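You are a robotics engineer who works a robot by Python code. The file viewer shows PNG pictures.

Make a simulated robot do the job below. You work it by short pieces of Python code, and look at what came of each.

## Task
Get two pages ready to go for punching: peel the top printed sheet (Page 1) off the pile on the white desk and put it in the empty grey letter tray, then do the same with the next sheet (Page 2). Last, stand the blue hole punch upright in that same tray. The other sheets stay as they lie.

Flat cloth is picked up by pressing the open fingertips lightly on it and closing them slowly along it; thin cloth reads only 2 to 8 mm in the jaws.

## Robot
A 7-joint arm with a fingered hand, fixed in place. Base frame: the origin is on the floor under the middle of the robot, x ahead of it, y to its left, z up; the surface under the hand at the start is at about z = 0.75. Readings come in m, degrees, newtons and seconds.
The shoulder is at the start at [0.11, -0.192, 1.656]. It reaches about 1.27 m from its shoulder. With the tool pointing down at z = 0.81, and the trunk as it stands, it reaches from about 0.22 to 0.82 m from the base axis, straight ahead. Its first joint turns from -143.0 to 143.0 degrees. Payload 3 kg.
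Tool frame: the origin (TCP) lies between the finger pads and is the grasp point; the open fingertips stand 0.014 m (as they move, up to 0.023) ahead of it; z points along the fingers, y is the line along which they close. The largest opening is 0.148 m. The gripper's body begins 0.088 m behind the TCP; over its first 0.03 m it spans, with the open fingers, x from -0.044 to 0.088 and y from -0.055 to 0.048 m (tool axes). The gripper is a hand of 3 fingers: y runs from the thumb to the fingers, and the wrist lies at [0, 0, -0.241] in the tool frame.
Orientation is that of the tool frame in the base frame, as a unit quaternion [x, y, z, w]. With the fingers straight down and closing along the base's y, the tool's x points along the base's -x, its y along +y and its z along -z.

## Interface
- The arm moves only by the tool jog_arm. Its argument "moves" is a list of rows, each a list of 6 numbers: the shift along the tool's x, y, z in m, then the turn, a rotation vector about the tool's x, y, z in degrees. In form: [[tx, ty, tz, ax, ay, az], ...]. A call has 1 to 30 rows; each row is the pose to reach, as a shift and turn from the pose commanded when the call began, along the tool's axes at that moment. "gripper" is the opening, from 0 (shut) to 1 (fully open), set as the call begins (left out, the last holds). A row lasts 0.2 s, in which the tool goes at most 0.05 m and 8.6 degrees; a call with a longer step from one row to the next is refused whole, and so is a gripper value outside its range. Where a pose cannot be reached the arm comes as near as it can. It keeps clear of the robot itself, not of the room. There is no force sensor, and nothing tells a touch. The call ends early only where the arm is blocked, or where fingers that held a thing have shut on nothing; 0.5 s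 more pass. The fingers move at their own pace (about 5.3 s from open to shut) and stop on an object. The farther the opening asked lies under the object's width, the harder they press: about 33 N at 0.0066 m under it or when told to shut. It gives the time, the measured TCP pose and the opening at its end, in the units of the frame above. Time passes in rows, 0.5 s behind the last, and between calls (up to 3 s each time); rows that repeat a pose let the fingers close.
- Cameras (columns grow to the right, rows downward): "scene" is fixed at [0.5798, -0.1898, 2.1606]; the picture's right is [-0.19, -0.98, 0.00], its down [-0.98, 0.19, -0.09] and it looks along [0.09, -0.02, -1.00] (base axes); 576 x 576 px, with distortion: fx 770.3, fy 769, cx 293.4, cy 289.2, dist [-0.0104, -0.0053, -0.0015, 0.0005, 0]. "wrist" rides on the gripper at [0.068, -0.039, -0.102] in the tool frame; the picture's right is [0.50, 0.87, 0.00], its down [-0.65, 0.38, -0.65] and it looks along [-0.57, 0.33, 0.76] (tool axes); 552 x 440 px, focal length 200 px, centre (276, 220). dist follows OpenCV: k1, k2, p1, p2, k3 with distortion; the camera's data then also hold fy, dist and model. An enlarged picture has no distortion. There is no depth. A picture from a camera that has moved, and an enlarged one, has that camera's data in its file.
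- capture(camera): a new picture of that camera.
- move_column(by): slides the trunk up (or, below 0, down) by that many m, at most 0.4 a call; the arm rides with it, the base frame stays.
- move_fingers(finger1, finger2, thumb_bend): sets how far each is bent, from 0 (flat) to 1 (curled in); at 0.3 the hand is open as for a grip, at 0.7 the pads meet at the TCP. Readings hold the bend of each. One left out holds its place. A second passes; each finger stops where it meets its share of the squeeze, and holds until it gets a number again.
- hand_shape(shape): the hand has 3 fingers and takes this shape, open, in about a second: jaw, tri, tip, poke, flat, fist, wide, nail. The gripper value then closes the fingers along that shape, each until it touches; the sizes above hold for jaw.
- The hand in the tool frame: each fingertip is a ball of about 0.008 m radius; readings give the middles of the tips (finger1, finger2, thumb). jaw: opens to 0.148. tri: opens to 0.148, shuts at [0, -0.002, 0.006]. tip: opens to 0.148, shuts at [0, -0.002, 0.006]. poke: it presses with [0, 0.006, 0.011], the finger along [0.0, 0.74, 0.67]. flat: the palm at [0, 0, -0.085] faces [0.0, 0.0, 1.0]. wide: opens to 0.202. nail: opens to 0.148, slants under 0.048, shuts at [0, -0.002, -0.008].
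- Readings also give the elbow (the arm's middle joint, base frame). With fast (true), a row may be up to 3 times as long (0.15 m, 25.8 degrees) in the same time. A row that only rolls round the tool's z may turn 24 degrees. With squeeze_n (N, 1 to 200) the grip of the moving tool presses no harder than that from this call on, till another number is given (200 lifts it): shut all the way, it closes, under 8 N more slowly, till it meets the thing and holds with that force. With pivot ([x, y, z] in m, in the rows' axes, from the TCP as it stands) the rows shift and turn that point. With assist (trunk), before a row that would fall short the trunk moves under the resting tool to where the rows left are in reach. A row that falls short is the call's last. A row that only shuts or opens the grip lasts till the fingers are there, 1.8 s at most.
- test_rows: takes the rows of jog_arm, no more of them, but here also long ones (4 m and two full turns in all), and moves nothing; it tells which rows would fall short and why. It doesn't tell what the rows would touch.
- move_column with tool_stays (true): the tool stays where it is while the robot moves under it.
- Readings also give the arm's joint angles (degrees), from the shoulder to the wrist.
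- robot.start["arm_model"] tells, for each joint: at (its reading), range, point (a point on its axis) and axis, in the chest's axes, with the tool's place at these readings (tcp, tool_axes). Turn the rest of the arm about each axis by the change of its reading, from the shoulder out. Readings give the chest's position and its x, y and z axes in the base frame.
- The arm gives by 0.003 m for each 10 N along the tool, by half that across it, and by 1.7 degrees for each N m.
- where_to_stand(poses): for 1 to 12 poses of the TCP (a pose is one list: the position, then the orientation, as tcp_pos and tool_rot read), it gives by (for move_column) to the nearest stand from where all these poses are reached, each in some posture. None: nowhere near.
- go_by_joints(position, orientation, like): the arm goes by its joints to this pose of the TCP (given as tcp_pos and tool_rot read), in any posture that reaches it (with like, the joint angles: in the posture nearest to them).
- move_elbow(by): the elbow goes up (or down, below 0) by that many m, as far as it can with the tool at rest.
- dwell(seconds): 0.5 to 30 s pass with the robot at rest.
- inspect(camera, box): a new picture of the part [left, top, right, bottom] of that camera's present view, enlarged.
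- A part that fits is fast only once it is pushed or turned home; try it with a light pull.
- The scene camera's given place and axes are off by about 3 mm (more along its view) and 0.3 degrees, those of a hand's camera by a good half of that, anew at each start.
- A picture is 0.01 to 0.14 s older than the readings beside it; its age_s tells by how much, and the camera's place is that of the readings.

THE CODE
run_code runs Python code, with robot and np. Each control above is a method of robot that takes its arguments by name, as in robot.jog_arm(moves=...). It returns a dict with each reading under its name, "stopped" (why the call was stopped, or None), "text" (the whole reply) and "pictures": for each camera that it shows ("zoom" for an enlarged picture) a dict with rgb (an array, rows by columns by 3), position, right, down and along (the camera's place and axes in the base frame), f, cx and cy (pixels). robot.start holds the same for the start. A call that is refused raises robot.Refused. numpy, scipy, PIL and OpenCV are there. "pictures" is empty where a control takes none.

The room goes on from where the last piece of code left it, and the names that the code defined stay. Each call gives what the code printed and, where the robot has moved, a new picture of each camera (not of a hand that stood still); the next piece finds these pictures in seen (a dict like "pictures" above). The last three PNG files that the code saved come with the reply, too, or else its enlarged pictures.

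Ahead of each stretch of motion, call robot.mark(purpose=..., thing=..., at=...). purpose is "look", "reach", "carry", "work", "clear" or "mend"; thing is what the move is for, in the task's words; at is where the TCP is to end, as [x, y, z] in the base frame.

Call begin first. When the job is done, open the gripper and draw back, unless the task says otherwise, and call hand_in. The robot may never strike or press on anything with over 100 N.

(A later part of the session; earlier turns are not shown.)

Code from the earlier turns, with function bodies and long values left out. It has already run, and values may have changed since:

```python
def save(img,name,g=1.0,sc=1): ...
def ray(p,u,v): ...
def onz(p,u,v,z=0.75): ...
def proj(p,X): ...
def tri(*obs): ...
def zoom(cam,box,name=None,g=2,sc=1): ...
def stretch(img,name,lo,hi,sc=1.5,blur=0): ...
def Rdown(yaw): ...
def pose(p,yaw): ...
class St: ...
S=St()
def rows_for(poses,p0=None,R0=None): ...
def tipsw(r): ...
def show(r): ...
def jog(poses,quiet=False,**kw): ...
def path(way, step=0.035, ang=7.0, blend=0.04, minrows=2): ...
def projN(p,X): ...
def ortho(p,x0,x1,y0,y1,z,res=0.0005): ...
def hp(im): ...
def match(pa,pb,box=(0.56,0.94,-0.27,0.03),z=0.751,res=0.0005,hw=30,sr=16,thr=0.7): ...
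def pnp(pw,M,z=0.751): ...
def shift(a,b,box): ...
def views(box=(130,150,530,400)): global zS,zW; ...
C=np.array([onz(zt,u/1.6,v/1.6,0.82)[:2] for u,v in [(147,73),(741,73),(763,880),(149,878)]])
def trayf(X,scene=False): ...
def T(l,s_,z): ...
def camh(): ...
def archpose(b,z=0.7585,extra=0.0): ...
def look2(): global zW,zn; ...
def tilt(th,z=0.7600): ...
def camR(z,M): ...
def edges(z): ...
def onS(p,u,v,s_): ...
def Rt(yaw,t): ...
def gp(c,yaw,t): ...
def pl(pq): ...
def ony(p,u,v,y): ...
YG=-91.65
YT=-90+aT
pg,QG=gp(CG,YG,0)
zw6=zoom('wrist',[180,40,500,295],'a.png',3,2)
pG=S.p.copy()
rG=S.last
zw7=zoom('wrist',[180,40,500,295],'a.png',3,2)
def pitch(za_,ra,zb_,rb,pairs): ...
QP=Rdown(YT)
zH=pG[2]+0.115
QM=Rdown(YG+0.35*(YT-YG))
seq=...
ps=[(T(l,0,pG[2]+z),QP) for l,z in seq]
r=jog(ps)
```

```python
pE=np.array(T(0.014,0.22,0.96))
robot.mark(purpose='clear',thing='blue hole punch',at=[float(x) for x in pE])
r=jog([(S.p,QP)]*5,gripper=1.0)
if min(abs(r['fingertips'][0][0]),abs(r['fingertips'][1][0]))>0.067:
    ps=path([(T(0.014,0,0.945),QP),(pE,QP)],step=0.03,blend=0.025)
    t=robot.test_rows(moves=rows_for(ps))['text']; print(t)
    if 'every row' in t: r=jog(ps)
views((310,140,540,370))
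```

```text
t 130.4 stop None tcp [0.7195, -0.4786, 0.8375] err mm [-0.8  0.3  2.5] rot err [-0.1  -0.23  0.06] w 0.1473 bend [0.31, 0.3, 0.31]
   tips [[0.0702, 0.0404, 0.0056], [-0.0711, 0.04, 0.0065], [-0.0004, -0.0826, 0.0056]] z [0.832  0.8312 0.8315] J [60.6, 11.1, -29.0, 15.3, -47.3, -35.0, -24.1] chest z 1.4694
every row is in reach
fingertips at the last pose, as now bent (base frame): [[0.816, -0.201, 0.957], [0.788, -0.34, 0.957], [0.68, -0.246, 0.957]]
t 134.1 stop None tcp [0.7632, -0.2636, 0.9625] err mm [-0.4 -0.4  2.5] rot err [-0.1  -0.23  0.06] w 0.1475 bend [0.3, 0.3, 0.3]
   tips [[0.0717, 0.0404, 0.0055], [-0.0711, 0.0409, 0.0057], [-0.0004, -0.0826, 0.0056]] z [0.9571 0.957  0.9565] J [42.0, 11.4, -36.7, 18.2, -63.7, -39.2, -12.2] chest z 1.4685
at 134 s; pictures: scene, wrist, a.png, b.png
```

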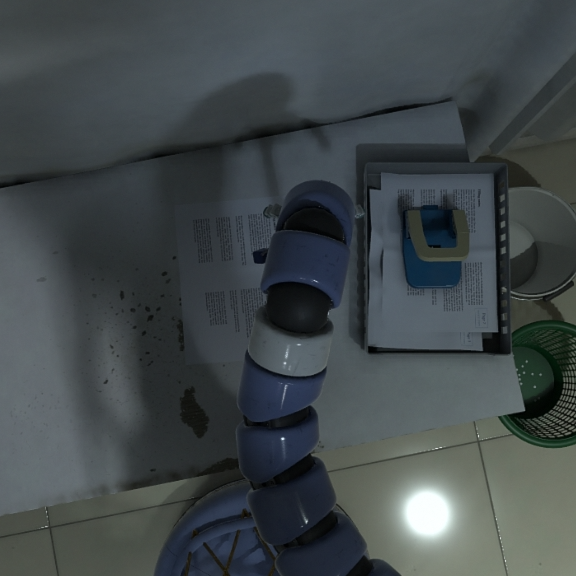

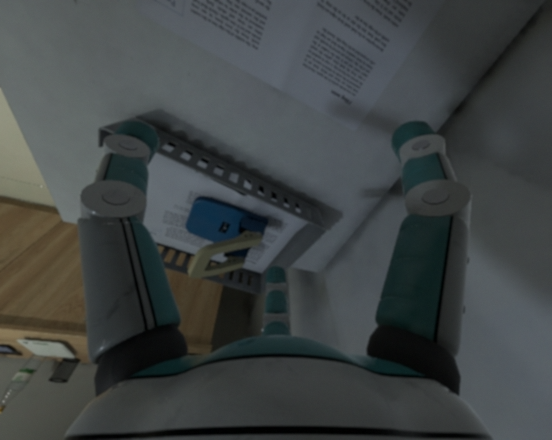

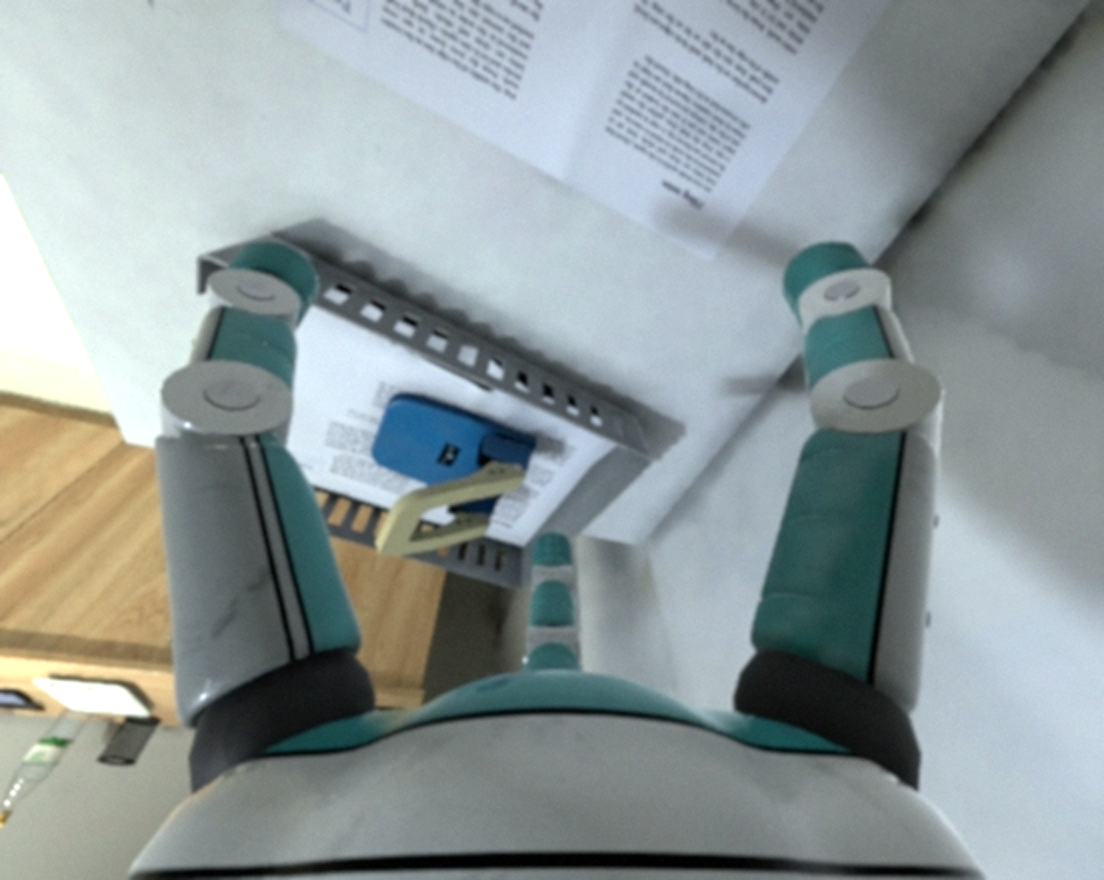

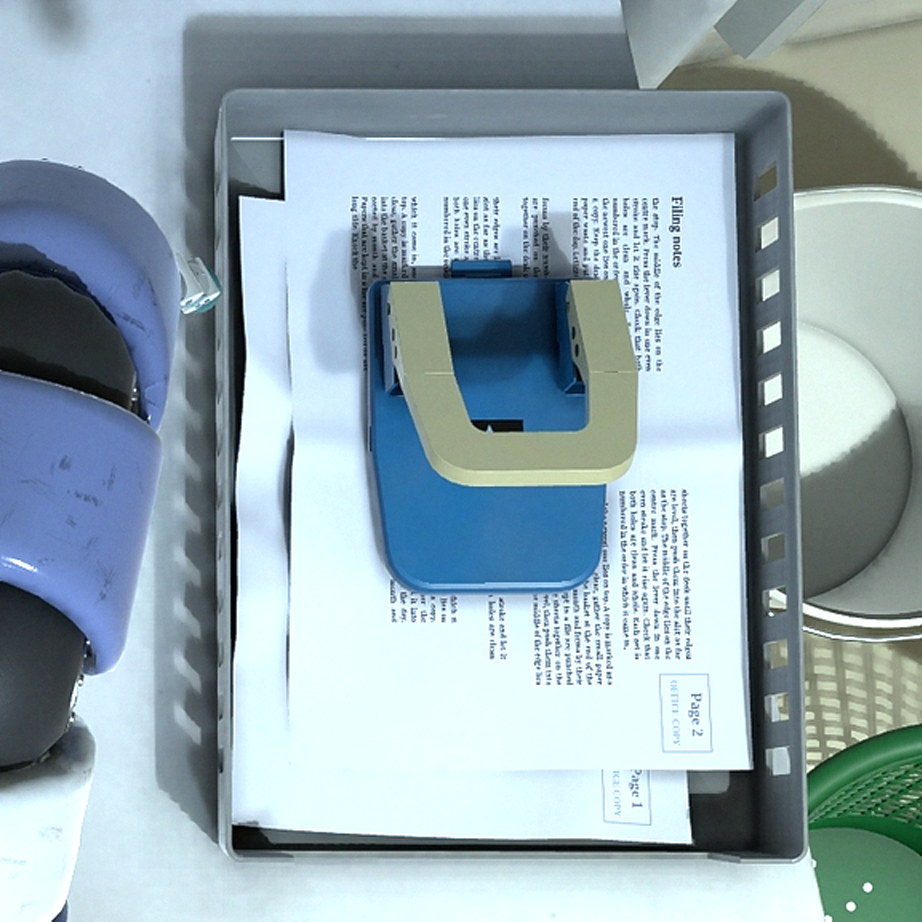

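```python
ze=zoom('wrist',[140,160,320,304],'a.png',2.3,2)
zoom('wrist',[130,0,400,215],'c.png',2.3,2)
zq=zoom('scene',[160,180,350,370],'b.png',2.2,1.6)
C2=np.array([onz(zS,u/1.6,v/1.6,0.82)[:2] for u,v in [(222,90),(790,90),(810,862),(223,860)]]); print('tray shift mm',(C2.mean(0)-C.mean(0))*1000)
for n,u,v in [('P2 FL',284,129),('P2 FR',734,133),('P2 NR',753,769),('P1 FL',239,196),('P1 NL',233,823),('P1 NR',692,843)]: print(n,trayf(onz(zS,u/1.6,v/1.6,0.765),True))
```

```text
tray shift mm [-0.0182 -0.2896]
P2 FL [0.1665 0.0919 0.765 ]
P2 FR [ 0.1651 -0.1159  0.765 ]
P2 NR [-0.1283 -0.1182  0.765 ]
P1 FL [0.135  0.1129 0.765 ]
P1 NL [-0.1533  0.1175  0.765 ]
P1 NR [-0.1618 -0.0899  0.765 ]
at 134 s; pictures: a.png, c.png, b.png
```

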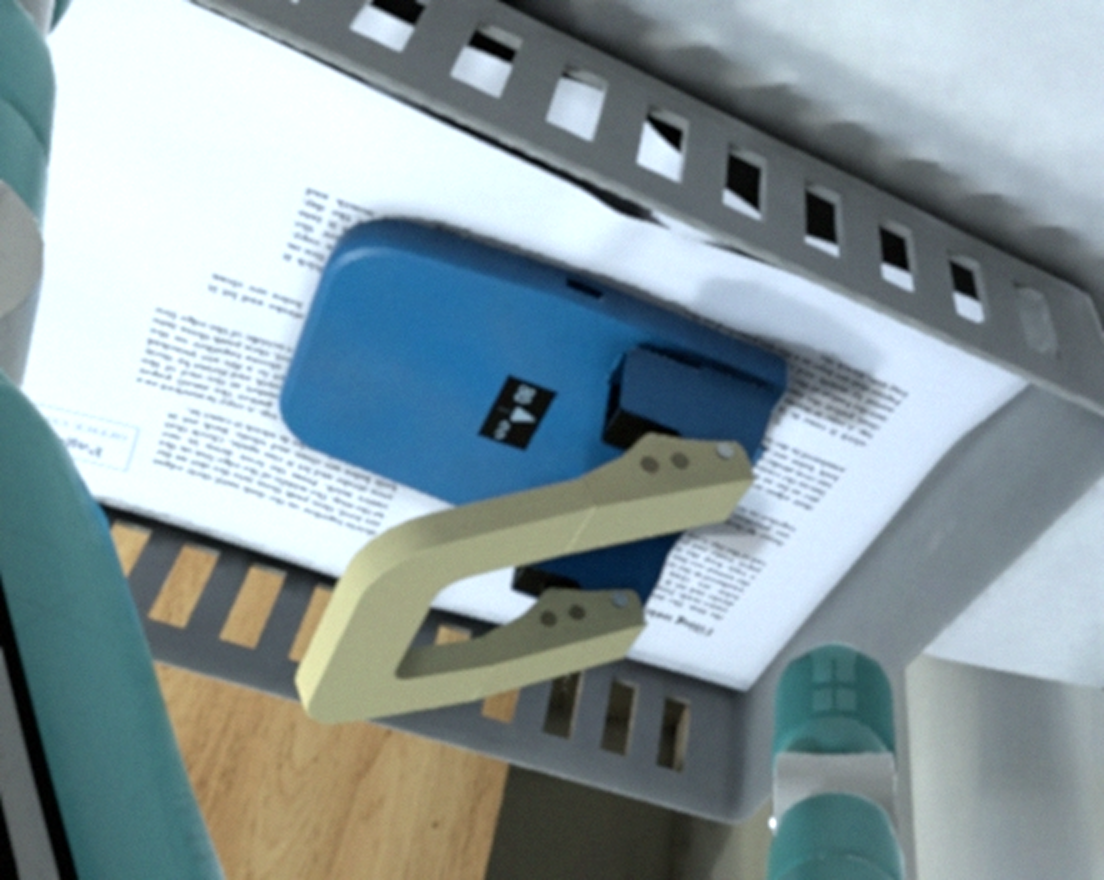

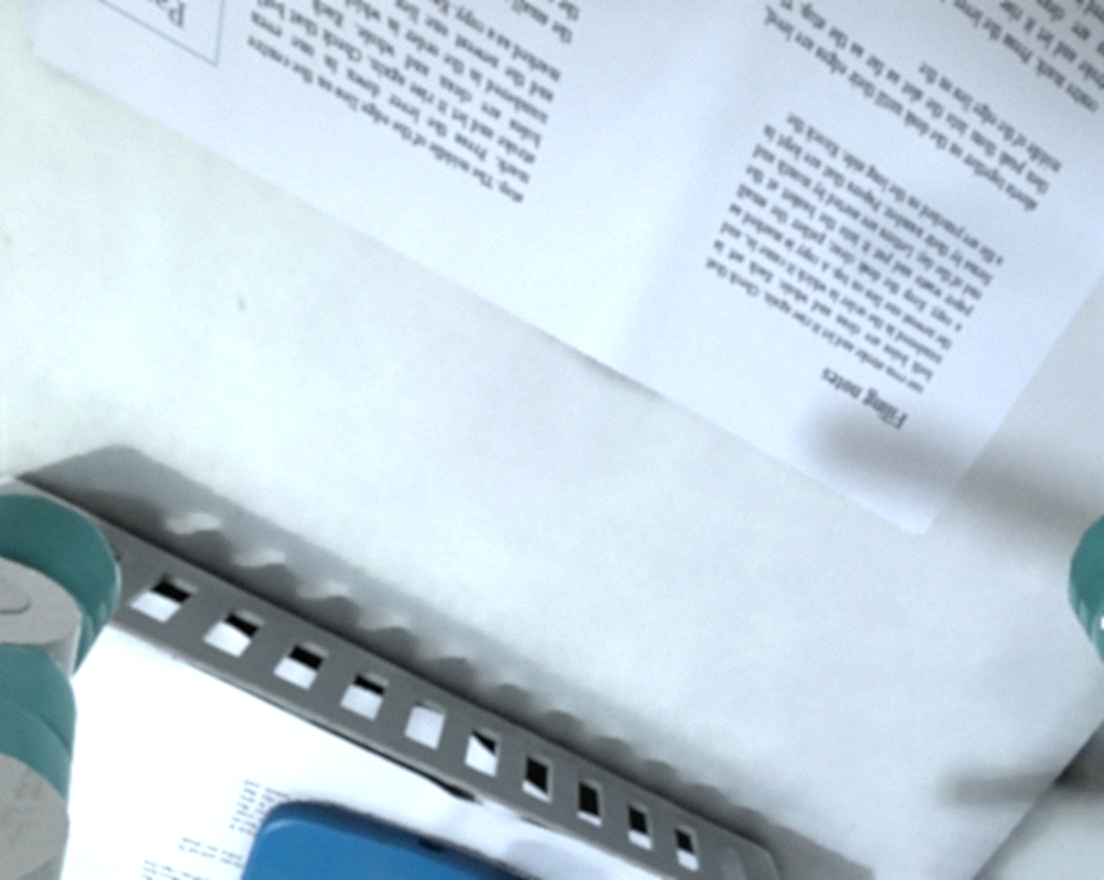

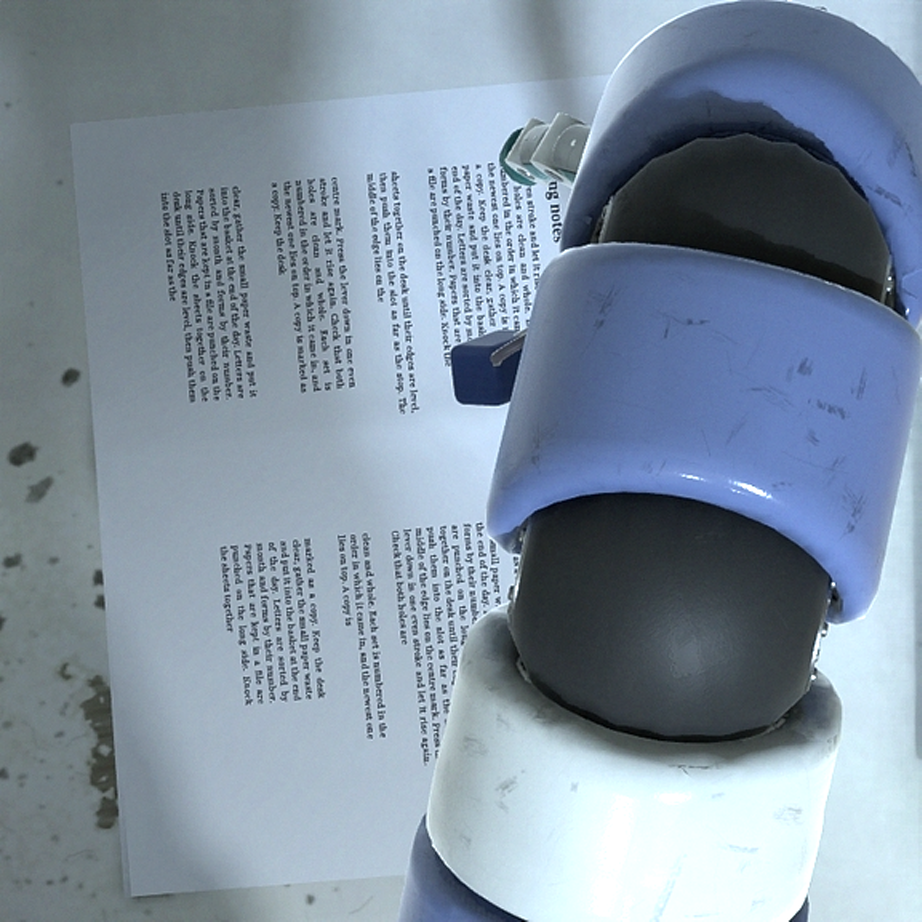

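Request:
hand_in()

```text
Handed in.
```

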